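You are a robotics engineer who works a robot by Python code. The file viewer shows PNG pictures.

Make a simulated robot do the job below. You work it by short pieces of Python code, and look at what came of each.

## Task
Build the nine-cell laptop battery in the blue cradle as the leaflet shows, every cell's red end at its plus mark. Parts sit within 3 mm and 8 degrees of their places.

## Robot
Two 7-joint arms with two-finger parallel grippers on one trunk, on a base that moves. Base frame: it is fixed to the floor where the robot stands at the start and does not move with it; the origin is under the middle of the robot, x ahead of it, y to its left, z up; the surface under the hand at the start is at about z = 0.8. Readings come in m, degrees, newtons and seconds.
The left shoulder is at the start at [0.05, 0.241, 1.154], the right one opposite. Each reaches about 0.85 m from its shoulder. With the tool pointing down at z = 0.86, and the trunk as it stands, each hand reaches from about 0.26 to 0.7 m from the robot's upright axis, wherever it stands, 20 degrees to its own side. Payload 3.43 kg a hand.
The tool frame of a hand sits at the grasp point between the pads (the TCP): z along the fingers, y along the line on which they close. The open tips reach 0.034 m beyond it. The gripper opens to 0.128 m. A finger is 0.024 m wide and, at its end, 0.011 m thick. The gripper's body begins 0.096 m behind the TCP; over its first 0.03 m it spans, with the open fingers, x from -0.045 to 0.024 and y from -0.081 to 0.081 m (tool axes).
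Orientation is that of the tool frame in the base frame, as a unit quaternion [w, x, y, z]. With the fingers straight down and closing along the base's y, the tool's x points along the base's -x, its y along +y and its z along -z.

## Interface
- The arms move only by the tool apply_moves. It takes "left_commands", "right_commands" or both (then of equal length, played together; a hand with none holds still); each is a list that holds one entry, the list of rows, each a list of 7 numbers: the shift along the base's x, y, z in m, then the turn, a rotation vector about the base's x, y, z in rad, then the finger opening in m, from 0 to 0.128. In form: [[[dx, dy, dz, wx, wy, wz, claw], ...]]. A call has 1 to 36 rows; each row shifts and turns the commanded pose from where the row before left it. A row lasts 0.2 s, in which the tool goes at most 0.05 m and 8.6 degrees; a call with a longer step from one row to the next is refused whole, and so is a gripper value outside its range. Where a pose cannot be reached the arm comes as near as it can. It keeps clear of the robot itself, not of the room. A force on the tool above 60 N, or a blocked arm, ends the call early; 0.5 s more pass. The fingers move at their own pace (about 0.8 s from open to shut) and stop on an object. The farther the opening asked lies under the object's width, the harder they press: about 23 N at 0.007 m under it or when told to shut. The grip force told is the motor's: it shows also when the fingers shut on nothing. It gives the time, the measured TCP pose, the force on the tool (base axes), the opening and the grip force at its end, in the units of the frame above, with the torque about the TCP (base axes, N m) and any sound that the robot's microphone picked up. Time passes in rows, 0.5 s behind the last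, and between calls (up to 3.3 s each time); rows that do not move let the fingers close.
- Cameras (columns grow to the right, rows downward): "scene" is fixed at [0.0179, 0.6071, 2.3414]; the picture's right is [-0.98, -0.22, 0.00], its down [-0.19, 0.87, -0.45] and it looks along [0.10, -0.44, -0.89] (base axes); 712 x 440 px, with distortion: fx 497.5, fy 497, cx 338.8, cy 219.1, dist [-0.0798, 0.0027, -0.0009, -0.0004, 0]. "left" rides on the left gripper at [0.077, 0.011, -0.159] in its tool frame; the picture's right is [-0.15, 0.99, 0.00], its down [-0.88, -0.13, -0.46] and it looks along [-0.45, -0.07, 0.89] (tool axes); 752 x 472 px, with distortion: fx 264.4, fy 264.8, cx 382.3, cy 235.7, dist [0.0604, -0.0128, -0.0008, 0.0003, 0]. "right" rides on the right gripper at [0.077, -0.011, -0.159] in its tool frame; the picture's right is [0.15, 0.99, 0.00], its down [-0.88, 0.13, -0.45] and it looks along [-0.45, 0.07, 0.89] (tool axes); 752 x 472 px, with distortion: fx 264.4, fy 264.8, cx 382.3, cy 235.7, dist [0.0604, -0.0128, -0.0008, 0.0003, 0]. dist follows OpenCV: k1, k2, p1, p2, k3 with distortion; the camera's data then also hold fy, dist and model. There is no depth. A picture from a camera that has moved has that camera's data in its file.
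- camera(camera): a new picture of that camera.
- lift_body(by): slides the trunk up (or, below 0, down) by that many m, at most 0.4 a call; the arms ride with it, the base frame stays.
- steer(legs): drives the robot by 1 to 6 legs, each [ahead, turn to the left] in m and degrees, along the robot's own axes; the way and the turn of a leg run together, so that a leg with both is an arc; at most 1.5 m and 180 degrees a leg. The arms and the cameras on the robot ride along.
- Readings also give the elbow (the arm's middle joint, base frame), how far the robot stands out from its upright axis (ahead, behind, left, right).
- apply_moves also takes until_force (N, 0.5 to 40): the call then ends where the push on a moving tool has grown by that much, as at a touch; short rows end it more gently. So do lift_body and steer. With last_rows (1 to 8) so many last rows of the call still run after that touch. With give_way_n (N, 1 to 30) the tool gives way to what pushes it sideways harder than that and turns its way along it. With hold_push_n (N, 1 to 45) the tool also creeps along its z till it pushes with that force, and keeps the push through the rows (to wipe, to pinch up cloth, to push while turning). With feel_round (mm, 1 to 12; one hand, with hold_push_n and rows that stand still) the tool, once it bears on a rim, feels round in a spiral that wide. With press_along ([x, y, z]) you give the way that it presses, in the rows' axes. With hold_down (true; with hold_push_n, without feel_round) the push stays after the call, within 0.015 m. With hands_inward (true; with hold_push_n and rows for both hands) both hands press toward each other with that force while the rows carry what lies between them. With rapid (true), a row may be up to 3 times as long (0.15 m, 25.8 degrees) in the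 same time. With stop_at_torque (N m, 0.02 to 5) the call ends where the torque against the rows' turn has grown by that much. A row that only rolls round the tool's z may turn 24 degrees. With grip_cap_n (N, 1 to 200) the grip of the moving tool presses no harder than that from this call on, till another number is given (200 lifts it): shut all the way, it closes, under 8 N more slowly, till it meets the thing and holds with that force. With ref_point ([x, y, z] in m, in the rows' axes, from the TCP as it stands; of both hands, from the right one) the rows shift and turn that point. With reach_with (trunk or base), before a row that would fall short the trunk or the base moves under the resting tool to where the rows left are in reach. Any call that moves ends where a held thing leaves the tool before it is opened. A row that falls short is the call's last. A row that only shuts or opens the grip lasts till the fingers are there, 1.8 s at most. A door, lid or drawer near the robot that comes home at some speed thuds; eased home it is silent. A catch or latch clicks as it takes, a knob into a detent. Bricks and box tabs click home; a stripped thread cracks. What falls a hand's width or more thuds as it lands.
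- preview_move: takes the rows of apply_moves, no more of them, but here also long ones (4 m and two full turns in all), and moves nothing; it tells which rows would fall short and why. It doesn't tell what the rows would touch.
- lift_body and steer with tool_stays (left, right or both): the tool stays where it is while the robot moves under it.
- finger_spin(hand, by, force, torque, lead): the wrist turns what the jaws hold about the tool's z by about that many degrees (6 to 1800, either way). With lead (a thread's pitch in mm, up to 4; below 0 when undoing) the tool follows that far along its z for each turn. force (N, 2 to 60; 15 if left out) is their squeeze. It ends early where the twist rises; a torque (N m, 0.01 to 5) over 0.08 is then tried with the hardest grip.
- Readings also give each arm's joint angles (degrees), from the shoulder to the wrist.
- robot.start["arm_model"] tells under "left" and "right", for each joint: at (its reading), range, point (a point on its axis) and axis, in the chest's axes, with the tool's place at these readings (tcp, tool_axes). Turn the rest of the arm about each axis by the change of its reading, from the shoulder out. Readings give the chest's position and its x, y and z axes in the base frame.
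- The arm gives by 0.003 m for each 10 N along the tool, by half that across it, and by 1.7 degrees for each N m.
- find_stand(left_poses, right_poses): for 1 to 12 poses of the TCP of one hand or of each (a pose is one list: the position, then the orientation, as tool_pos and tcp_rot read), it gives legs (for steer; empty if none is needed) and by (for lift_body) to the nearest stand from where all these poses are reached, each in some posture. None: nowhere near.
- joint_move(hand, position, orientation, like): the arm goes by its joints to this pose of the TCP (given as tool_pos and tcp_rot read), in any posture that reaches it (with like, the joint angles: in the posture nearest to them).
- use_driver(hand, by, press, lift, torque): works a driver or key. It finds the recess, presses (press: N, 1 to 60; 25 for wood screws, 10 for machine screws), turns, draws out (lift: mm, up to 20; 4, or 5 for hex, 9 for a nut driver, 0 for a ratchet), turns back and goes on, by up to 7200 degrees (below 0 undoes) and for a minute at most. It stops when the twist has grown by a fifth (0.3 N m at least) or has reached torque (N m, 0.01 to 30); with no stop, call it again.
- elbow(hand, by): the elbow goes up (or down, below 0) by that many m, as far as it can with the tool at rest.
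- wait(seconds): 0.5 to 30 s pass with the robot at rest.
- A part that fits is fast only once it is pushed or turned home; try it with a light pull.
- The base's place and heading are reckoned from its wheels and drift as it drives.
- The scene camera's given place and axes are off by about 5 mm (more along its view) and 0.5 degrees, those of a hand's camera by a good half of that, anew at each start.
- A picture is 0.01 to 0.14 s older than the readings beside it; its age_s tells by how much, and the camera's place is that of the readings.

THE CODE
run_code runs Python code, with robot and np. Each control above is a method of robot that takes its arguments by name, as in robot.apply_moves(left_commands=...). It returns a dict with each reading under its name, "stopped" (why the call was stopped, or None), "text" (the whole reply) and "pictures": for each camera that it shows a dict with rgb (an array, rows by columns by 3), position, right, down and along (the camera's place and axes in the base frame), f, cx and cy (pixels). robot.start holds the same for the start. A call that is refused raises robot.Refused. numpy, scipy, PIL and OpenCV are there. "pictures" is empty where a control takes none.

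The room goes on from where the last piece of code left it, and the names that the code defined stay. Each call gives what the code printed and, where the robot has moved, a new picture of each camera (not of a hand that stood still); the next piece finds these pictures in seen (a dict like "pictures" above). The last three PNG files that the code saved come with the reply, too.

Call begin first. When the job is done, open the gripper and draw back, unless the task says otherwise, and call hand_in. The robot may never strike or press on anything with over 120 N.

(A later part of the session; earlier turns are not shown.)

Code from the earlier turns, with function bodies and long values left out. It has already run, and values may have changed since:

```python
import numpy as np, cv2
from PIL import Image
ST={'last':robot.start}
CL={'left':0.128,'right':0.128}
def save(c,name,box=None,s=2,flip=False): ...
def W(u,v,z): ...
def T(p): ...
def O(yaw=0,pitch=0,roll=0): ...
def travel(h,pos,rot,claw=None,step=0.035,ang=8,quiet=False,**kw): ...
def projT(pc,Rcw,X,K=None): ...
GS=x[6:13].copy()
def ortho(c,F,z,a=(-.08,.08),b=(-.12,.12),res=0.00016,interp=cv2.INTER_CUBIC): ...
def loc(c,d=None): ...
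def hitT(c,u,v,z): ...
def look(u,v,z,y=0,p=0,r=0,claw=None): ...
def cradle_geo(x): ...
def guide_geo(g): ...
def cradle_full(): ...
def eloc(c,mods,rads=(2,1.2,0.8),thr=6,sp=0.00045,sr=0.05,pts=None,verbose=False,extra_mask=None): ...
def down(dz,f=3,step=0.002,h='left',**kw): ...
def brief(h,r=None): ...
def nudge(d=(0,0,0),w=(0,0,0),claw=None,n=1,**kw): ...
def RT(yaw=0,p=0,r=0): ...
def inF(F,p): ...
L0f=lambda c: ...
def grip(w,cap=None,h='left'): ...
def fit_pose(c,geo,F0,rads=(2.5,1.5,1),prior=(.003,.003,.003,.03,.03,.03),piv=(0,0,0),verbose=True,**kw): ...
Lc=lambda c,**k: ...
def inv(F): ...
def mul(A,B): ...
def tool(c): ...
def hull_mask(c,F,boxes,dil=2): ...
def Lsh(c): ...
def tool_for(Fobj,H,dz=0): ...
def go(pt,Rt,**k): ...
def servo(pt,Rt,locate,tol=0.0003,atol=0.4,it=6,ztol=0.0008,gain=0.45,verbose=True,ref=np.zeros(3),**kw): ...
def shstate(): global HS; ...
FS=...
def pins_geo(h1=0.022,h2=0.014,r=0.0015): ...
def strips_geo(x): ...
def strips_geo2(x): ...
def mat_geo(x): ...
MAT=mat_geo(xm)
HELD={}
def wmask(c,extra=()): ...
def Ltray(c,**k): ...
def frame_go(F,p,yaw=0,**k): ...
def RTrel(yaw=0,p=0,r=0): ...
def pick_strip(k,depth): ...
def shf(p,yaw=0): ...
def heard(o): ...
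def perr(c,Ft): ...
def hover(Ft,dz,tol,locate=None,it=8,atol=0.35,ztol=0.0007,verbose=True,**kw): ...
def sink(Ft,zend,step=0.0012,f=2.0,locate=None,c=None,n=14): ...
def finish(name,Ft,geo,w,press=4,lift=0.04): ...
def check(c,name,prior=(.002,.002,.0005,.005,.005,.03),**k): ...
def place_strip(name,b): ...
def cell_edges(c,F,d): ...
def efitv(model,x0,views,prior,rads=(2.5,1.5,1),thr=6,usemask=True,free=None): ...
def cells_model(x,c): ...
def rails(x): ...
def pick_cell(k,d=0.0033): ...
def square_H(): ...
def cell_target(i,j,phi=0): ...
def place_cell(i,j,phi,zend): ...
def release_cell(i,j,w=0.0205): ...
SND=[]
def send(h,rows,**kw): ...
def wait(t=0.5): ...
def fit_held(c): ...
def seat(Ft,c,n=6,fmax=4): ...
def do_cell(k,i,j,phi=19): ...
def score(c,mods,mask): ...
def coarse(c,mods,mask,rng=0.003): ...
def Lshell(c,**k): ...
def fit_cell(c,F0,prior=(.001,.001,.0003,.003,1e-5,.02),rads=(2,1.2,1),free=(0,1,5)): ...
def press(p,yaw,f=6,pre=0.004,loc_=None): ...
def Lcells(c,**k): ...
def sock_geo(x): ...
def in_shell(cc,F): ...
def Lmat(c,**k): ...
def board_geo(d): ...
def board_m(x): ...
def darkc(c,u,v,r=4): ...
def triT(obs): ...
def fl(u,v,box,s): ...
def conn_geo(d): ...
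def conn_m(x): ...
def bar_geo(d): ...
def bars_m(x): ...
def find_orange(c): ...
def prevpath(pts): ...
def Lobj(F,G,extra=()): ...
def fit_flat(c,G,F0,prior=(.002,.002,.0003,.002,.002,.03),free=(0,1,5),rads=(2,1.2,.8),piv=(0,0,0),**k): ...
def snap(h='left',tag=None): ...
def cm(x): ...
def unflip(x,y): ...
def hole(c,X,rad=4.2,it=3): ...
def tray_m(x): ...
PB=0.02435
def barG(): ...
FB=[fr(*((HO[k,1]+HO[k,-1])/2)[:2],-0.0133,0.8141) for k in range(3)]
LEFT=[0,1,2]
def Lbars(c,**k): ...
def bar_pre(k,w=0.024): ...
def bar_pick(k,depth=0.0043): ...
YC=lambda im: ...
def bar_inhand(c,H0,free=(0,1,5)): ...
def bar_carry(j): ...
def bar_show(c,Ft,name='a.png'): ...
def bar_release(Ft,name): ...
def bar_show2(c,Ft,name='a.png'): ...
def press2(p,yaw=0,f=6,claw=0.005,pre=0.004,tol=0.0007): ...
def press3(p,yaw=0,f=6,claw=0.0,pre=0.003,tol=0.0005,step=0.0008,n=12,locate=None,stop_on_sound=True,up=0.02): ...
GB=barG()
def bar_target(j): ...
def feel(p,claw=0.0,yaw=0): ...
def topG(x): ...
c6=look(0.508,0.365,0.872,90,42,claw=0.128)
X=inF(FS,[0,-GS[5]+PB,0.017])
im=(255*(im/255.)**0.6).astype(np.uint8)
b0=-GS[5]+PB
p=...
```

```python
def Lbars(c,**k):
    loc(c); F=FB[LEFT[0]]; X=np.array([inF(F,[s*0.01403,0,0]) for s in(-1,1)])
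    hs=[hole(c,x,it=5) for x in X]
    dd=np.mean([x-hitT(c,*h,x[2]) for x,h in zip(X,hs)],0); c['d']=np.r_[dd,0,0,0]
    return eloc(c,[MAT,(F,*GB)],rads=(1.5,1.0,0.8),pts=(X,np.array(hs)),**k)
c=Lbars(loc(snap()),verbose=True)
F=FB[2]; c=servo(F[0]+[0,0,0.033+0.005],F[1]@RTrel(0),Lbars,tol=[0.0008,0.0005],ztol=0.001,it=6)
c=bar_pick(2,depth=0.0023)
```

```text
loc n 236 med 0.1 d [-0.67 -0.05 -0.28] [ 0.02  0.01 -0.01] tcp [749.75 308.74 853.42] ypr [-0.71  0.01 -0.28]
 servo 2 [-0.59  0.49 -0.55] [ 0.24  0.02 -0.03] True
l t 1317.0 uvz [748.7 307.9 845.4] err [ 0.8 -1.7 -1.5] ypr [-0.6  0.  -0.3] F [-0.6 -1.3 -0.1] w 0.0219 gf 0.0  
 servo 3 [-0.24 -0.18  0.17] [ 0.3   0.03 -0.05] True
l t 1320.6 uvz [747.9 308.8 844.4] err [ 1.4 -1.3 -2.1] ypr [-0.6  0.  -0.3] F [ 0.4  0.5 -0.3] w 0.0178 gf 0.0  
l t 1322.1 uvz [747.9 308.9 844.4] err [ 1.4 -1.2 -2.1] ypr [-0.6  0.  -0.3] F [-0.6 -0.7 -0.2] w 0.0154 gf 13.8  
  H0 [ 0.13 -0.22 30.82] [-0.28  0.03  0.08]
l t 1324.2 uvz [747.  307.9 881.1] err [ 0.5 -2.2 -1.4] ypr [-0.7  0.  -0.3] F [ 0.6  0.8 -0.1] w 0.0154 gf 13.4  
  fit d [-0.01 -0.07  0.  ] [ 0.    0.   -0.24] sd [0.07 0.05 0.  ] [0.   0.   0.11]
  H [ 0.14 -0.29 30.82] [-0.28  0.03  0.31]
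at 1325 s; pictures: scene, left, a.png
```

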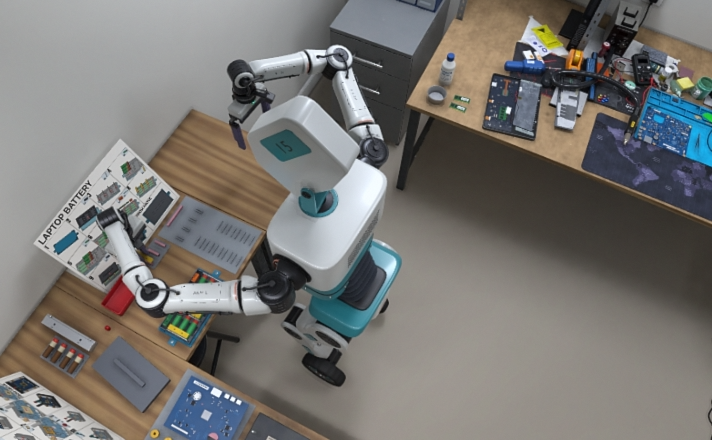

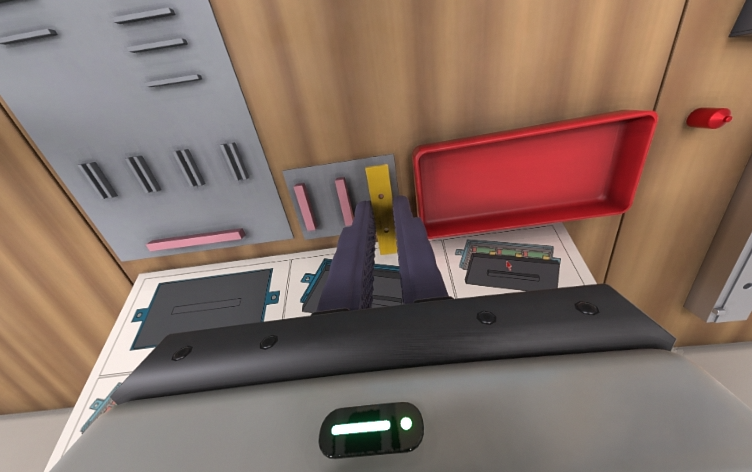

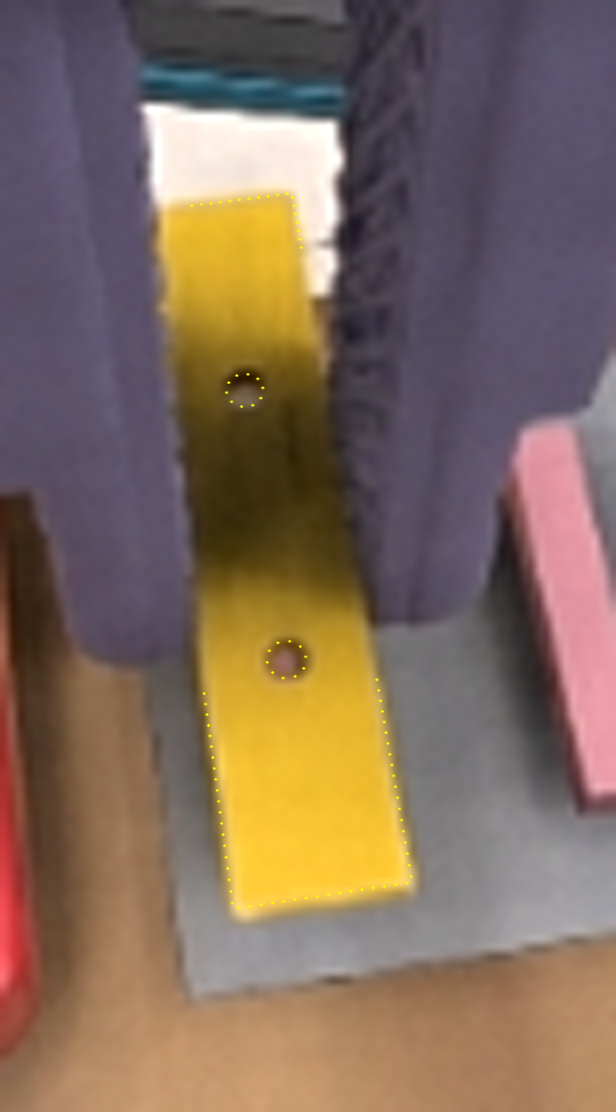

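```python
def bar_target(j): return shf([0.0005,j*GS[5]+PB,0.0211])
Ft,c=bar_carry(-1); SND.clear()
c,ok=sink(Ft,0.0012,step=0.001,f=1.8,c=c); print(ok,SND); bar_inhand(c,HELD['H'])
e,w=perr(c,Ft)
if e[2]<0.002:
  for i in range(9):
    F=T(ST['last']['left_mean force'])
    nudge([np.clip(F[0]*0.0003,-.0004,.0004),np.clip(F[1]*0.0003,-.0004,.0004),-0.0008]); c=Lshell(loc(snap())); e,w=perr(c,Ft); F=T(ST['last']['left_mean force'])
    print((e*1e3).round(2),w.round(2),F.round(1),SND)
    if SND or F[2]>6.5: break
bar_inhand(c,HELD['H']); bar_show(c,Ft)
```

```text
l t 1327.9 uvz [507.3 322.2 879.8] err [ 0.8 -1.7  1.5] ypr [-0.7  0.1 -0.2] F [-0.4  0.  -0.8] w 0.0154 gf 13.7  
  fit d [ 0.17 -0.13  0.  ] [ 0.    0.   -0.22] sd [0.08 0.06 0.  ] [0.   0.   0.12]
  H [-0.02 -0.42 30.82] [-0.28  0.03  0.54]
 servo 2 [ 0.13  0.25 -0.02] [0.08 0.28 0.  ] True
  sink [ 0.33 -1.21  4.9 ] [-0.06 -0.32 -0.01] F [-0.2  0.1  0.2]  
  sink [0.73 0.12 3.81] [-0.02 -0.3   0.01] F [-0.2  0.4 -0.2]  
  sink [0.77 0.04 2.33] [-0.07 -0.28 -0.01] F [-0.4  0.1  0.1]  
  sink [ 0.37 -0.21  0.72] [-0.06 -0.33  0.01] F [ 0.1  0.2 -0. ]  
True []
  fit d [0.02 0.05 0.  ] [0.   0.   0.09] sd [0.07 0.05 0.  ] [0.   0.   0.11]
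  H [-0.04 -0.37 30.82] [-0.28  0.03  0.44]
[ 0.35 -0.22 -0.3 ] [-0.05 -0.3  -0.  ] [ 0.4  0.1 -0.3] []
[ 0.32 -0.18 -1.23] [-0.11 -0.36 -0.  ] [-0.3 -0.1  0.1] []
[ 0.33 -0.23 -1.2 ] [-0.11 -0.36 -0.  ] [ 0.2  0.1 -0.1] []
[ 0.37 -0.18 -1.46] [-0.12 -0.36 -0.06] [ 0.8 -1.7  2.2] []
[ 0.37 -0.18 -1.49] [-0.09 -0.39 -0.05] [ 1.2 -2.1  4.7] []
[ 0.38 -0.2  -1.56] [ 0.02 -0.31 -0.02] [-1.6 -1.4  7.8] []
  fit d [0.03 0.06 0.  ] [0.   0.   0.15] sd [0.07 0.05 0.  ] [0.   0.   0.11]
  H [-0.05 -0.36 30.82] [-0.28  0.03  0.38]
at 1340 s; pictures: scene, left, a.png
```

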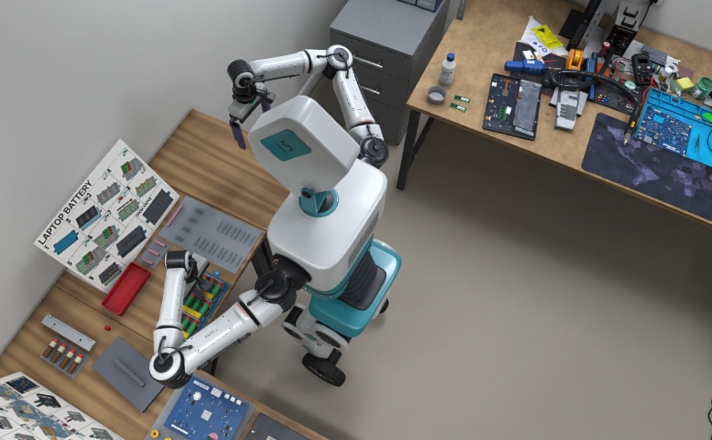

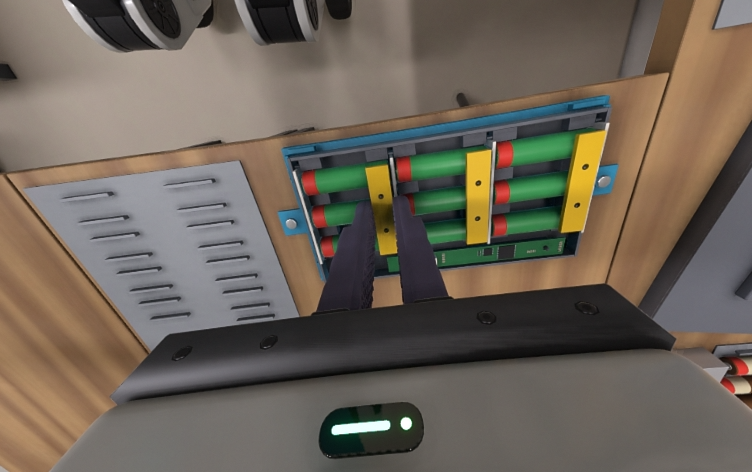

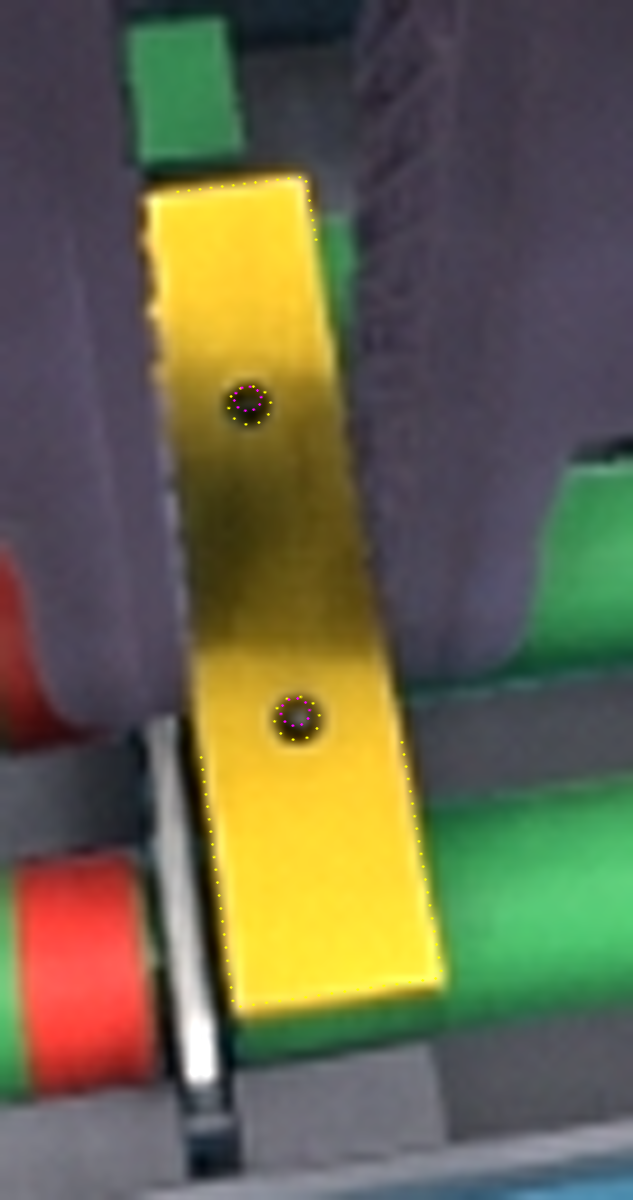

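```python
for i in range(8):
    F=T(ST['last']['left_mean force'])
    nudge([np.clip(F[0]*0.0003,-.0004,.0004),np.clip(F[1]*0.0003,-.0004,.0004),0.0009]); c=Lshell(loc(snap())); e,w=perr(c,Ft); F=T(ST['last']['left_mean force'])
    print((e*1e3).round(2),F.round(1),SND)
    if SND or F[2]<-1.5 or e[2]>-0.0011: break
c=bar_release(Ft,'y-1'); print(SND)
c=press3([0.0003,-GS[5]+PB,0.0215],f=11,claw=0.0065,step=0.0010,n=14)
```

```text
[ 0.35 -0.18 -1.49] [0.5 2.1 5.5] []
[ 0.35 -0.15 -1.44] [ 0.2 -0.4  2.5] []
[ 0.3  -0.15 -1.36] [ 0.8 -0.3 -0. ] []
[ 0.26 -0.2  -0.37] [-0.1 -0.3  0.4] []
l t 1344.7 uvz [506.3 322.7 864. ] err [ 1.1 -1.2 -0.4] ypr [-0.1  0.2 -0.3] F [-0.7  0.4 -0.7] w 0.0192 gf 0.1  
  fit d [-0.23 -0.11  0.  ] [0.   0.   0.13] sd [0.09 0.02 0.  ] [0.   0.   0.07]
[]
l t 1349.3 uvz [507.  323.2 878.6] err [ 1.8 -0.7 -1.8] ypr [-0.1  0.2 -0.3] F [ 0.   0.2 -0.7] w 0.0066 gf 0.0  
 servo 3 [ 0.35  0.08 -0.29] [ 0.4   0.29 -0.01] True
  tip [ -0.08 -46.09  24.1 ] [0.5 0.3 0.2] 
  tip [ -0.07 -46.05  22.65] [-0.1  0.2 -0.2] 
  tip [  0.79 -45.66  21.59] [0.1 0.1 0. ] 
  tip [  0.79 -45.83  21.36] [0.9 0.6 2.5] 
  tip [  0.79 -45.84  21.34] [1.5 1.1 5. ] 
  tip [  0.8  -45.86  21.32] [0.4 1.1 7.7] 
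  tip [  0.82 -45.87  21.28] [0.8 1.5 9.7] 
  tip [  0.78 -45.81  21.27] [ 1.1  0.8 11.3]
at 1360 s; pictures: scene, left, a.png
```

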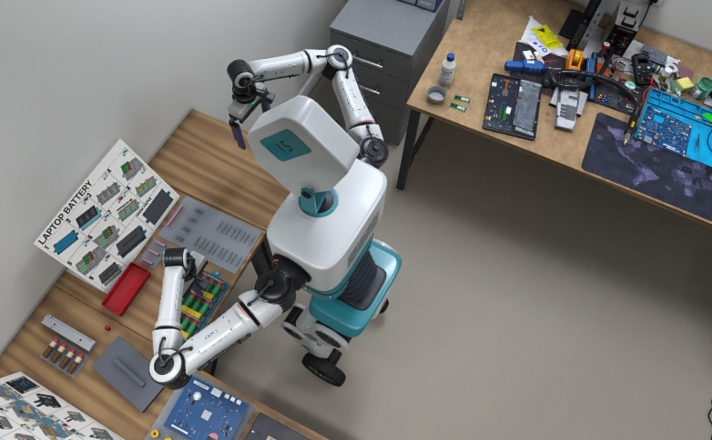

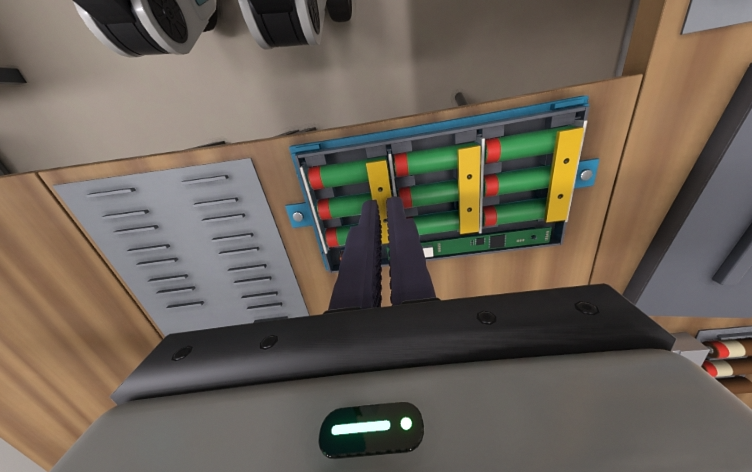

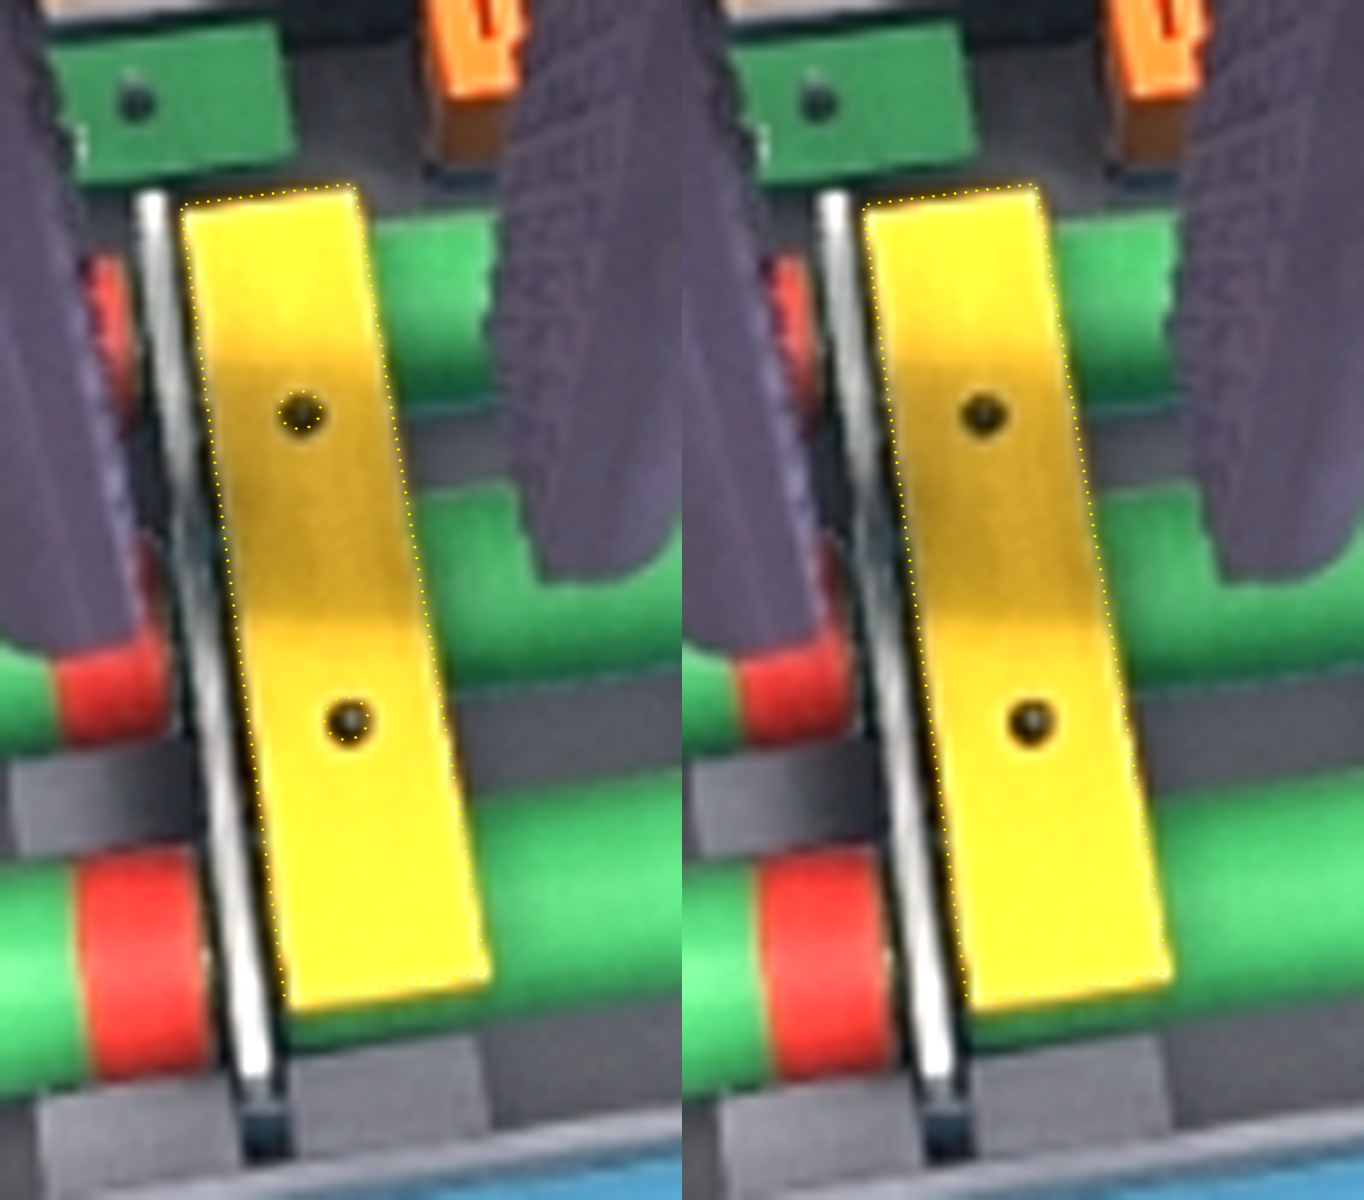

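```python
def press4(p,f,claw=0.0065,step=0.002,n=14,yaw=0,locate=None,pre=0.003):
    locate=locate or Lshell
    Rg=FS[1]@RTrel(yaw); pg=inF(FS,p)+[0,0,0.033]
    if abs(CL['left']-claw)>1e-4: grip(claw)
    c=servo(pg+[0,0,pre],Rg,locate,tol=0.0007,ztol=0.0012,it=8,until_force=3); F=np.zeros(3)
    for i in range(n):
        e=c['pt']-pg
        d=[-e[0]*0.45,-e[1]*0.45,-0.001] if F[2]<1.5 else [np.clip(F[0]*1.5e-4,-6e-4,6e-4),np.clip(F[1]*1.5e-4,-6e-4,6e-4),-step]
        o=nudge(d); c=locate(loc(snap())); F=T(ST['last']['left_mean force'])
        print('  tip',(FS[1].T@(c['pt']-[0,0,.033]-FS[0])*1e3).round(2),F.round(1),SND or '')
        if F[2]>f or SND: break
    nudge([0,0,0.012],n=3); nudge([0,0,0.018],n=2); return c
SND.clear(); c=press4([0.0003,-GS[5]+PB,0.0214],f=28)
```

```text
servo 3 [-0.36 -0.31 -0.18] [ 0.31  0.27 -0.04] True
  tip [ -0.29 -45.89  22.62] [-0.   0.2  0.2] 
  tip [ -0.72 -45.11  21.51] [0.4 0.  0.8] 
  tip [ -0.32 -46.04  21.34] [-0.1  1.2  2.4] 
  tip [ -0.15 -46.19  21.24] [-1.8  3.9  7.7] 
  tip [ -0.28 -46.1   21.23] [-1.5  2.  12.5] 
  tip [ -0.35 -46.02  21.25] [ 0.4  1.4 14. ] 
  tip [ -0.36 -46.04  21.21] [-0.2  2.  18.6] 
  tip [ -0.3  -46.03  21.17] [-1.7  1.5 23.2] 
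  tip [ -0.34 -45.99  21.15] [-1.8  0.6 27.6] 
  tip [ -0.33 -46.07  21.12] [-3.1  2.8 32.9]
at 1375 s; pictures: scene
```

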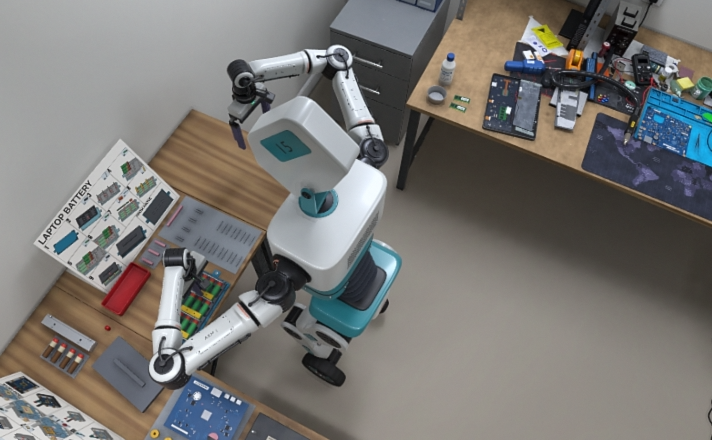

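```python
grip(0.021); Rg=FS[1]@RTrel(0); pg=inF(FS,[0.0002,-GS[5]+PB-0.0001+0.00035,0.0213])+[0,0,0.033]
c=servo(pg+[0,0,0.003],Rg,Lshell,tol=0.0006,ztol=0.001,it=8,until_force=3)
c=servo(pg+[0,0,-0.0018],Rg,Lshell,tol=0.0004,ztol=0.0005,it=10,until_force=2)
grip(0.0175); grip(0.0,cap=10)
for i in range(5):
    c=Lshell(loc(snap())); F=T(ST['last']['left_mean force'])
    print((FS[1].T@(c['pt']-[0,0,.033]-FS[0])*1e3).round(2),F.round(1),SND)
    if SND or F[2]<-1.5 or c['pt'][2]-pg[2]>-0.0008: break
    nudge([0,0,0.0007])
```

```text
l t 1376.2 uvz [505.2 322.2 881.6] err [ 2.2 -2.1 -1.2] ypr [-0.6  0.2 -0.3] F [-0.3 -0.3 -0.1] w 0.0212 gf 0.0  
 servo 7 [-0.14  0.55 -0.05] [ 0.33  0.33 -0.03] True
 servo 11 [ 1.09  0.07 -0.33] [ 0.1  -0.37 -0.05] False
l t 1394.8 uvz [505.8 322.5 864.5] err [ 1.7 -1.8 -0.9] ypr [-0.6 -0.4 -0.2] F [-0.3  0.1  0.2] w 0.0173 gf 0.0  
l t 1396.1 uvz [505.9 322.5 864.5] err [ 1.8 -1.8 -0.9] ypr [-0.6 -0.4 -0.2] F [ 0.4  0.6 -0.2] w 0.0154 gf 8.1  
[ -0.87 -45.68  19.79] [-0.3 -0.   0.1] []
[ -0.09 -45.38  19.89] [-0.4 -0.7  0.1] []
[  0.11 -45.61  20.53] [-0.2 -3.1 -0.3] []
at 1398 s; pictures: scene, left
```

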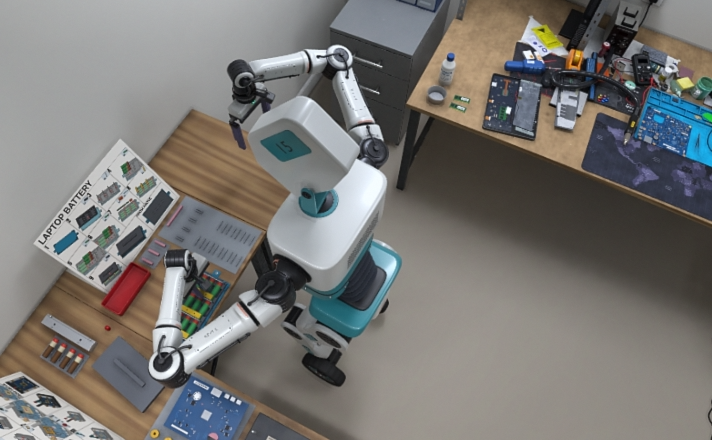

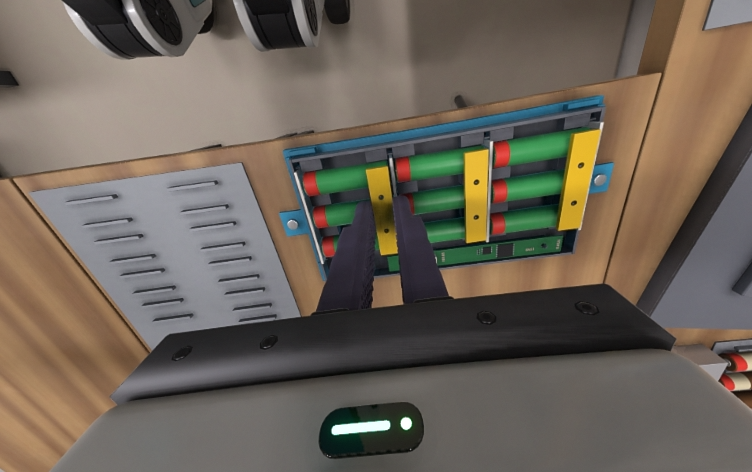

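```python
for i in range(8):
    F=T(ST['last']['left_mean force'])
    nudge([np.clip(F[0]*0.0003,-.0005,.0005),np.clip(F[1]*0.0003,-.0007,.0007),-0.0007]); c=Lshell(loc(snap())); F=T(ST['last']['left_mean force'])
    print((FS[1].T@(c['pt']-[0,0,.033]-FS[0])*1e3).round(2),F.round(1),SND)
    if SND or F[2]>4.5 or c['pt'][2]-pg[2]<-0.0028: break
for i in range(4):
    F=T(ST['last']['left_mean force'])
    if F[2]<1.5: break
    nudge([np.clip(F[0]*0.0003,-.0005,.0005),np.clip(F[1]*0.0003,-.0007,.0007),0.0008])
c=bar_release(Ft,'y-1'); print(SND)
```

```text
[ -0.04 -45.72  19.86] [ 0.6 -0.9  1.1] []
[ -0.05 -45.71  19.86] [-0.3  0.2  0.7] []
[ -0.45 -45.91  19.74] [1.7 1.2 2.1] []
[ -0.44 -45.9   19.71] [0.7 0.7 2.8] []
[ -0.35 -45.93  19.38] [-1.1  0.2  4.7] []
Traceback (most recent call last):
  File "code122", line 8, in <module>
    F=T(ST['last']['left_mean force'])
        ~~~~~~~~~~^^^^^^^^^^^^^^^^^^^
KeyError: 'left_mean force'
at 1403 s; pictures: scene
```

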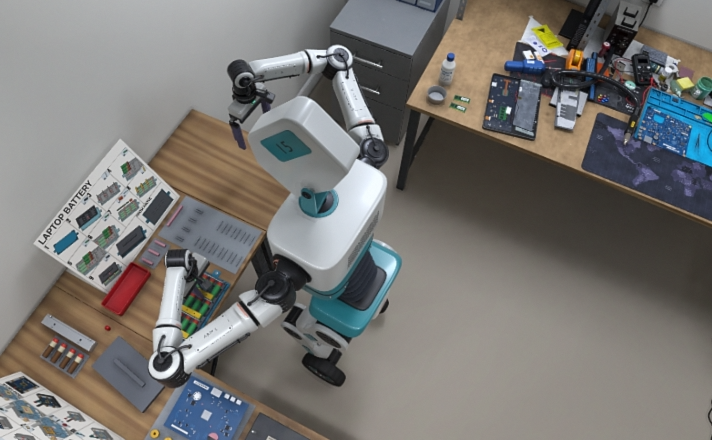

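```python
nudge([0,0,0.0008]); c=Lshell(loc(snap())); print(T(ST['last']['left_mean force']).round(1))
c=bar_release(Ft,'y-1'); print(SND)
nudge([0,0,0.01],n=2)
c7=look(0.585,0.37,0.875,0,claw=0.128); Lshell(c7,verbose=True); c7['keep']=1
im=ortho(c7,FS,0.017,a=(-.06,.075),b=(-.12,.12),res=0.00016)
Image.fromarray(np.clip(im*1.2,0,255).astype(np.uint8)).save('b.png')
```

```text
[-0.8 -0.4  0.1]
l t 1405.1 uvz [505.5 323.7 864.2] err [ 1.  -0.3 -0.7] ypr [-0.6 -0.3  0.3] F [-0.7  0.2 -0.3] w 0.0195 gf 0.0  
  fit d [0.58 0.03 0.  ] [ 0.    0.   -0.11] sd [0.08 0.02 0.  ] [0.   0.   0.07]
[]
l t 1409.5 uvz [584.7 368.7 873.8] err [-0.3 -1.3 -1.2] ypr [ 0.1  0.6 -0.2] F [ 0.2 -0.   0.3] w 0.1278 gf 0.1  
loc n 916 med 0.2 d [-0.42 -0.16 -0.4 ] [ 0.01 -0.02 -0.  ] tcp [584.49 368.78 872.87] ypr [ 0.13  0.63 -0.13]
at 1410 s; pictures: scene, left, a.png, b.png
```

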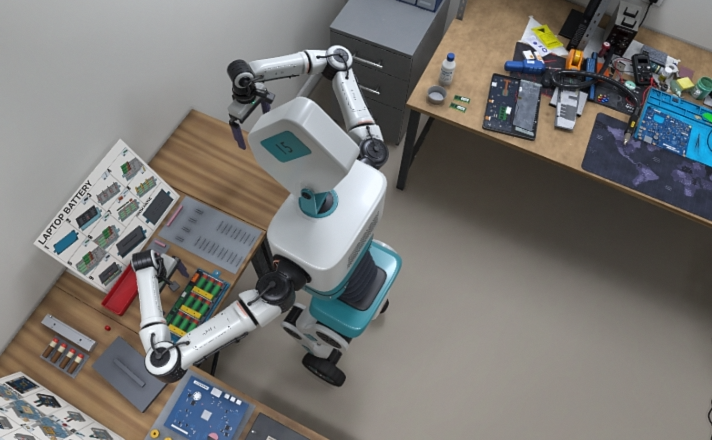

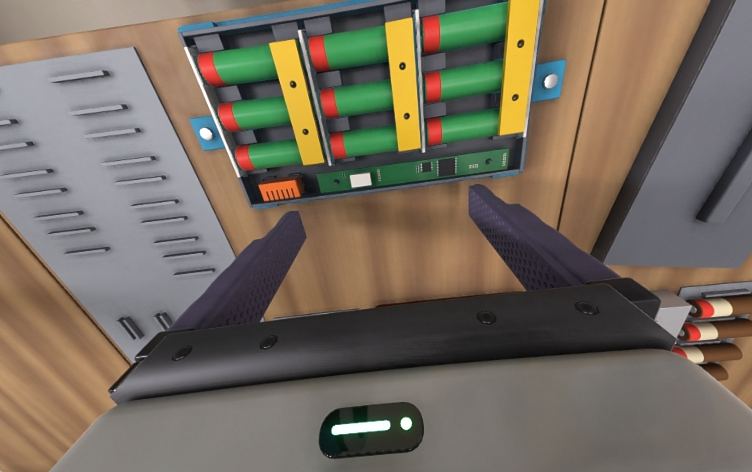

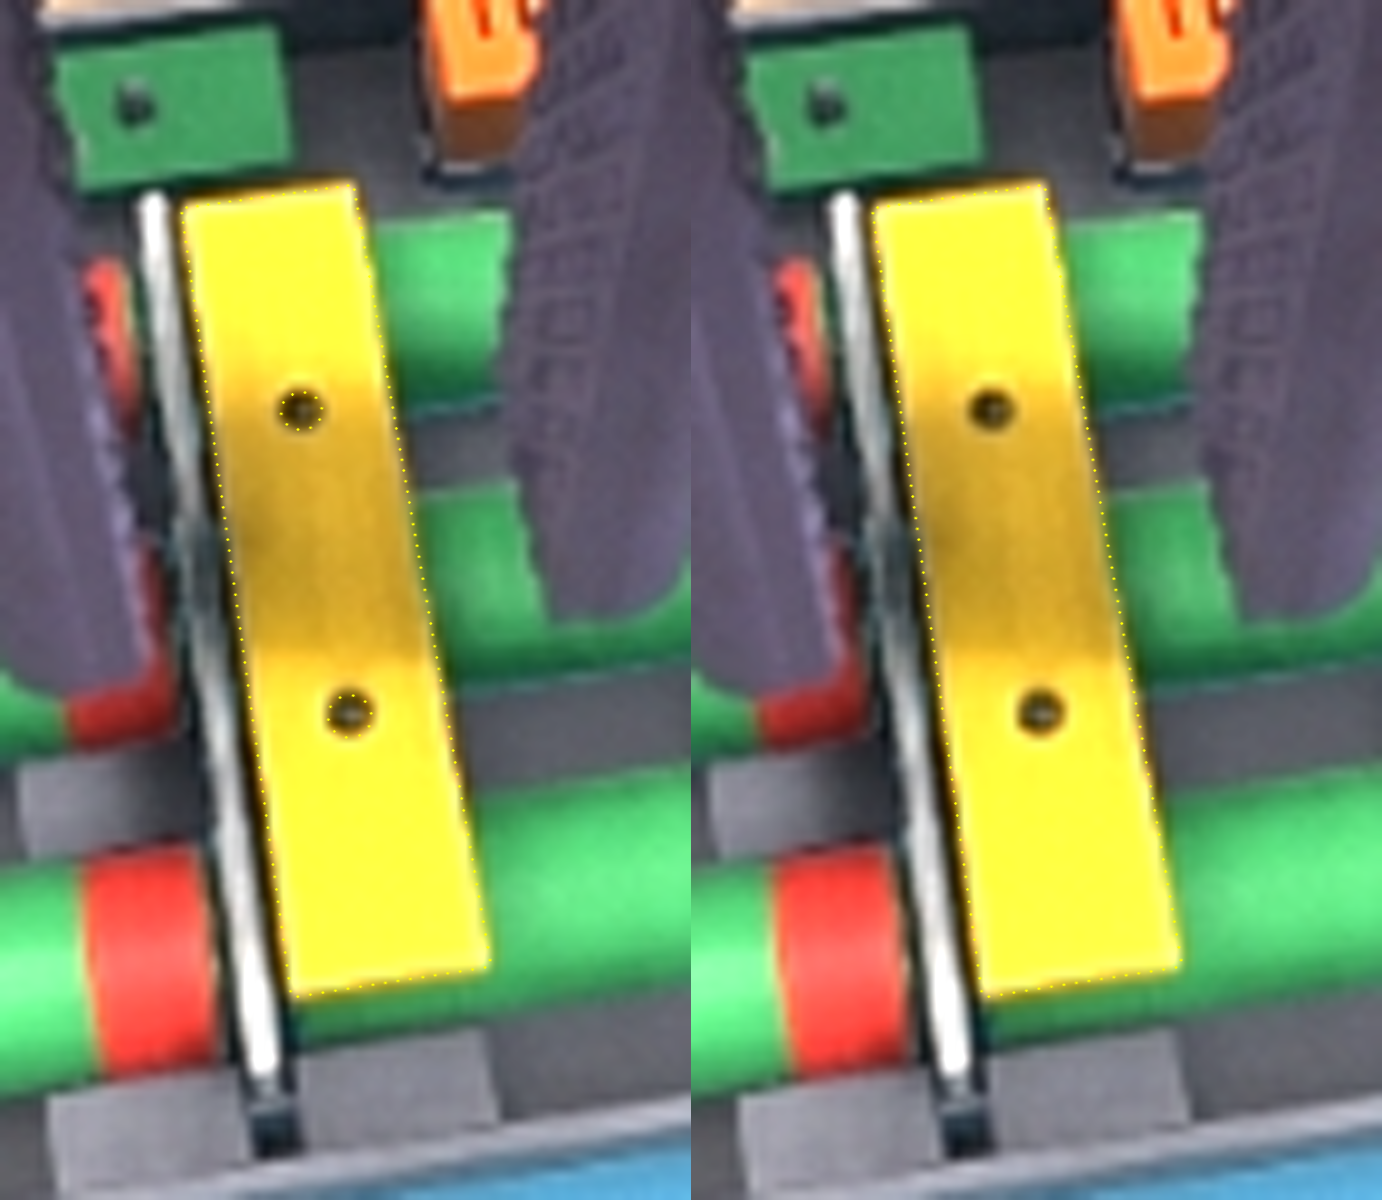

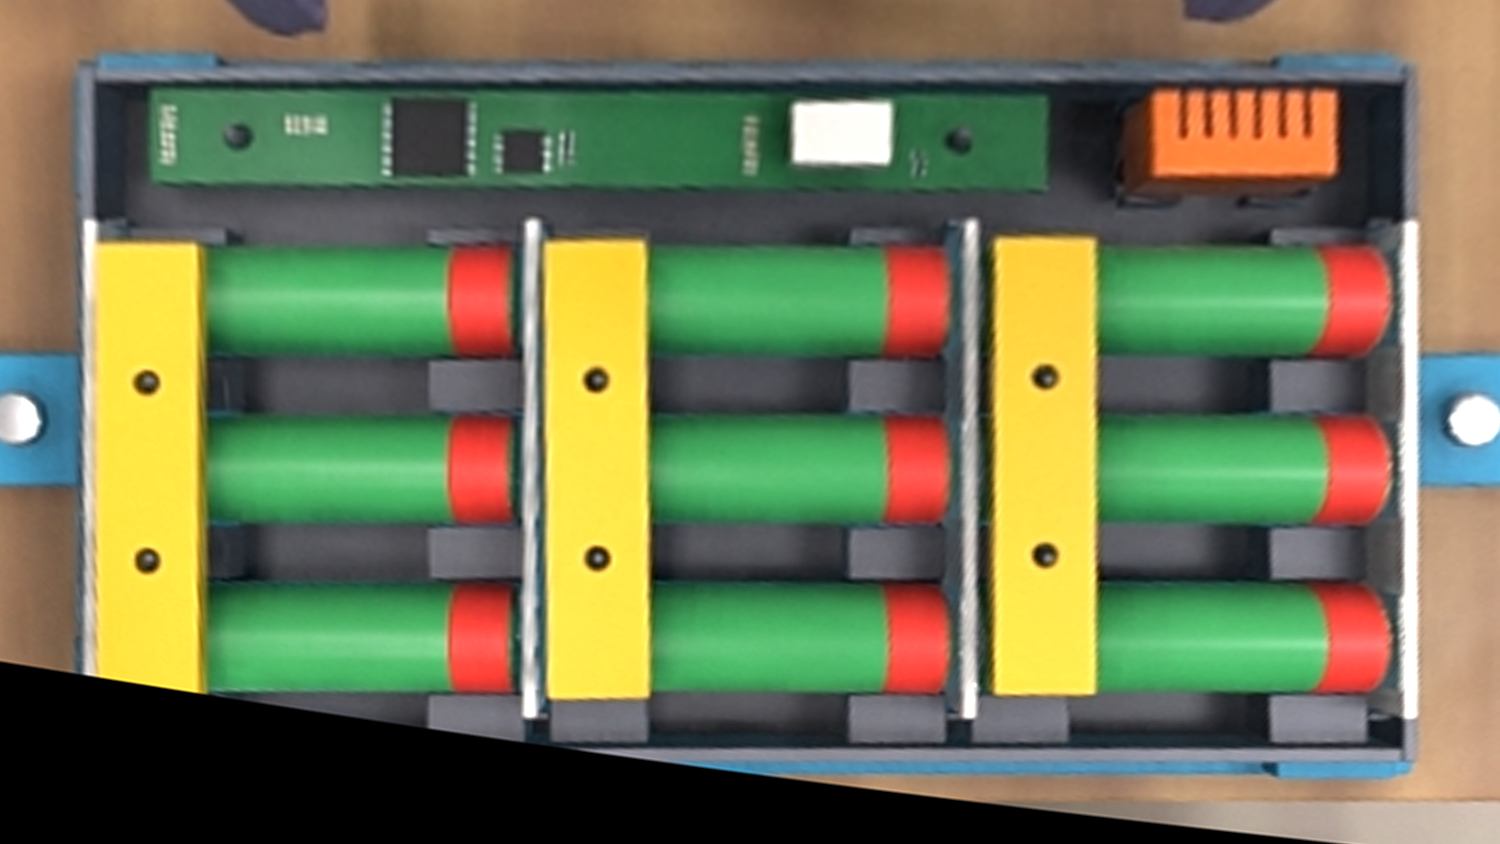

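```python
am=robot.start['arm_model']['left']
print([j['range'] for j in am['joints']] if 'joints' in am else am)
travel('left',W(0.56,0.42,0.93),O(0),claw=0.128)
for y in(0,90,180):
    print(y); prevpath([(np.array([0.56,0.45,0.93]),RTrel(y/2)),(np.array([0.56,0.48,0.93]),RTrel(y)),(np.array([0.55,0.645,0.93]),RTrel(y)),(np.array([0.55,0.645,0.855]),RTrel(y))])
```

```text
{'at': [99.27, 39.67, -77.87, 89.5, -82.67, 107.98, -128.22], 'range': [[-66.0, 170.0], [-23.0, 147.0], [-147.0, 147.0], [2.0, 144.0], [-164.0, 164.0], [-115.0, 115.0], [-172.0, 172.0]], 'point': [[0.05, 0.1768, 0.0], [0.05, 0.2412, 0.0], [0.1206, 0.3005, 0.0115], [0.2971, 0.424, 0.0446], [0.3687, 0.3652, 0.0767], [0.4889, 0.2128, 0.1397], [0.4889, 0.2128, 0.0847]], 'axis': [[0.0, -1.0, 0.0], [-0.1612, 0.0, 0.9869], [-0.7596, -0.6384, -0.124], [0.2899, -0.1617, -0.9433], [-0.5888, 0.7469, -0.309], [0.7853, 0.6191, 0.0], [-0.0002, 0.0003, 1.0]], 'slides': [False, False, False, False, False, False, False], 'tcp': [0.4889, 0.2128, -0.0963], 'tool_axes': [[-1.0, -0.0006, -0.0002], [-0.0006, 1.0, -0.0003], [0.0002, -0.0003, -1.0]]}
l t 1411.1 uvz [559.4 419.9 930.5] err [-0.6 -0.1  0.5] ypr [ 0.   0.6 -0.3] F [ 0.4 -0.   0. ] w 0.1278 gf 0.0  
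0
7 left hand would fall short: row 4, 5, 6, 7 (row 4: joint 7 at its end (1 is at the shoulder); short by 0.005 m and 0.0 degrees; another posture of the arm reaches the last pose; with reach_with the robot looks for a place from which the rows are in reach)
90
11 every row is in reach
180
15 every row is in reach
at 1411 s; pictures: scene, left
```

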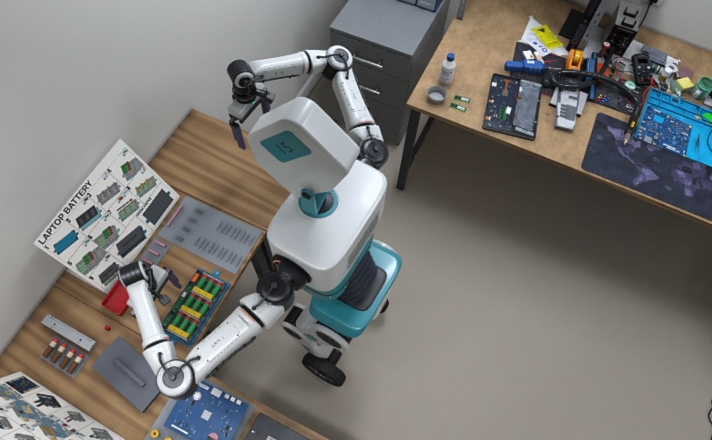

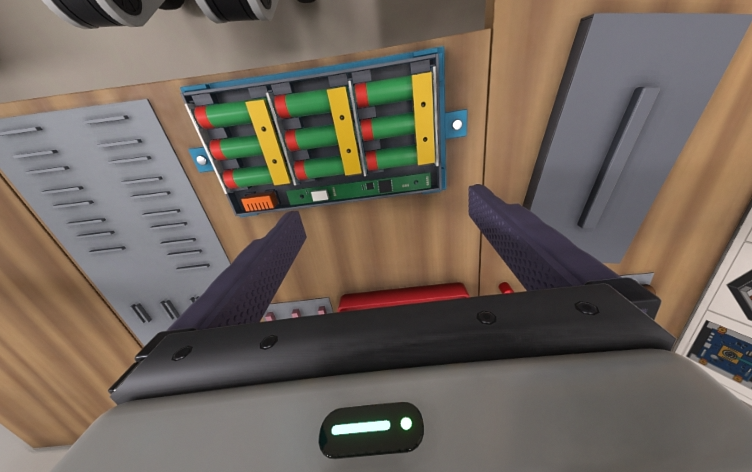

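```python
LV=[]
def lv(*a,**k):
    c=look(*a,**k); c['keep']=1; LV.append(c); print('  elbow',ST['last']['left_elbow'],ST['last']['left_joint angles']); return c
c=loc(snap()); c['keep']=1; LV.append(c)
travel('left',W(0.56,0.48,0.93),O(90),claw=0.128)
lv(0.55,0.56,0.90,90,0,claw=0.128)
save(LV[-1],'a.png',s=2,flip=True)
lv(0.55,0.55,0.885,90,30,claw=0.128)
save(LV[-1],'b.png',s=2,flip=True)
```

```text
l t 1414.3 uvz [559.7 478.8 929.1] err [-0.3 -1.2 -0.9] ypr [90.   0.4 -0. ] F [ 0.1  0.5 -0.3] w 0.1278 gf 0.0  
l t 1415.4 uvz [552.6 561.4 896. ] err [ 2.6  1.4 -4. ] ypr [89.7  0.2 -0.1] F [-0.5 -1.2  0.4] w 0.1278 gf 0.0  
  elbow [0.3938, 0.5247, 1.1485] [84.1, 89.6, -87.4, 96.8, -90.9, 86.7, -77.9]
l t 1417.0 uvz [550.6 549.  883.3] err [ 0.6 -1.  -1.7] ypr [90.  30.5 -0.2] F [ 1.  -0.2  0.3] w 0.1278 gf 0.1  
  elbow [0.4336, 0.5008, 1.1435] [79.0, 80.4, -91.1, 111.6, -120.4, 98.1, -52.7]
at 1417 s; pictures: scene, left, a.png, b.png
```

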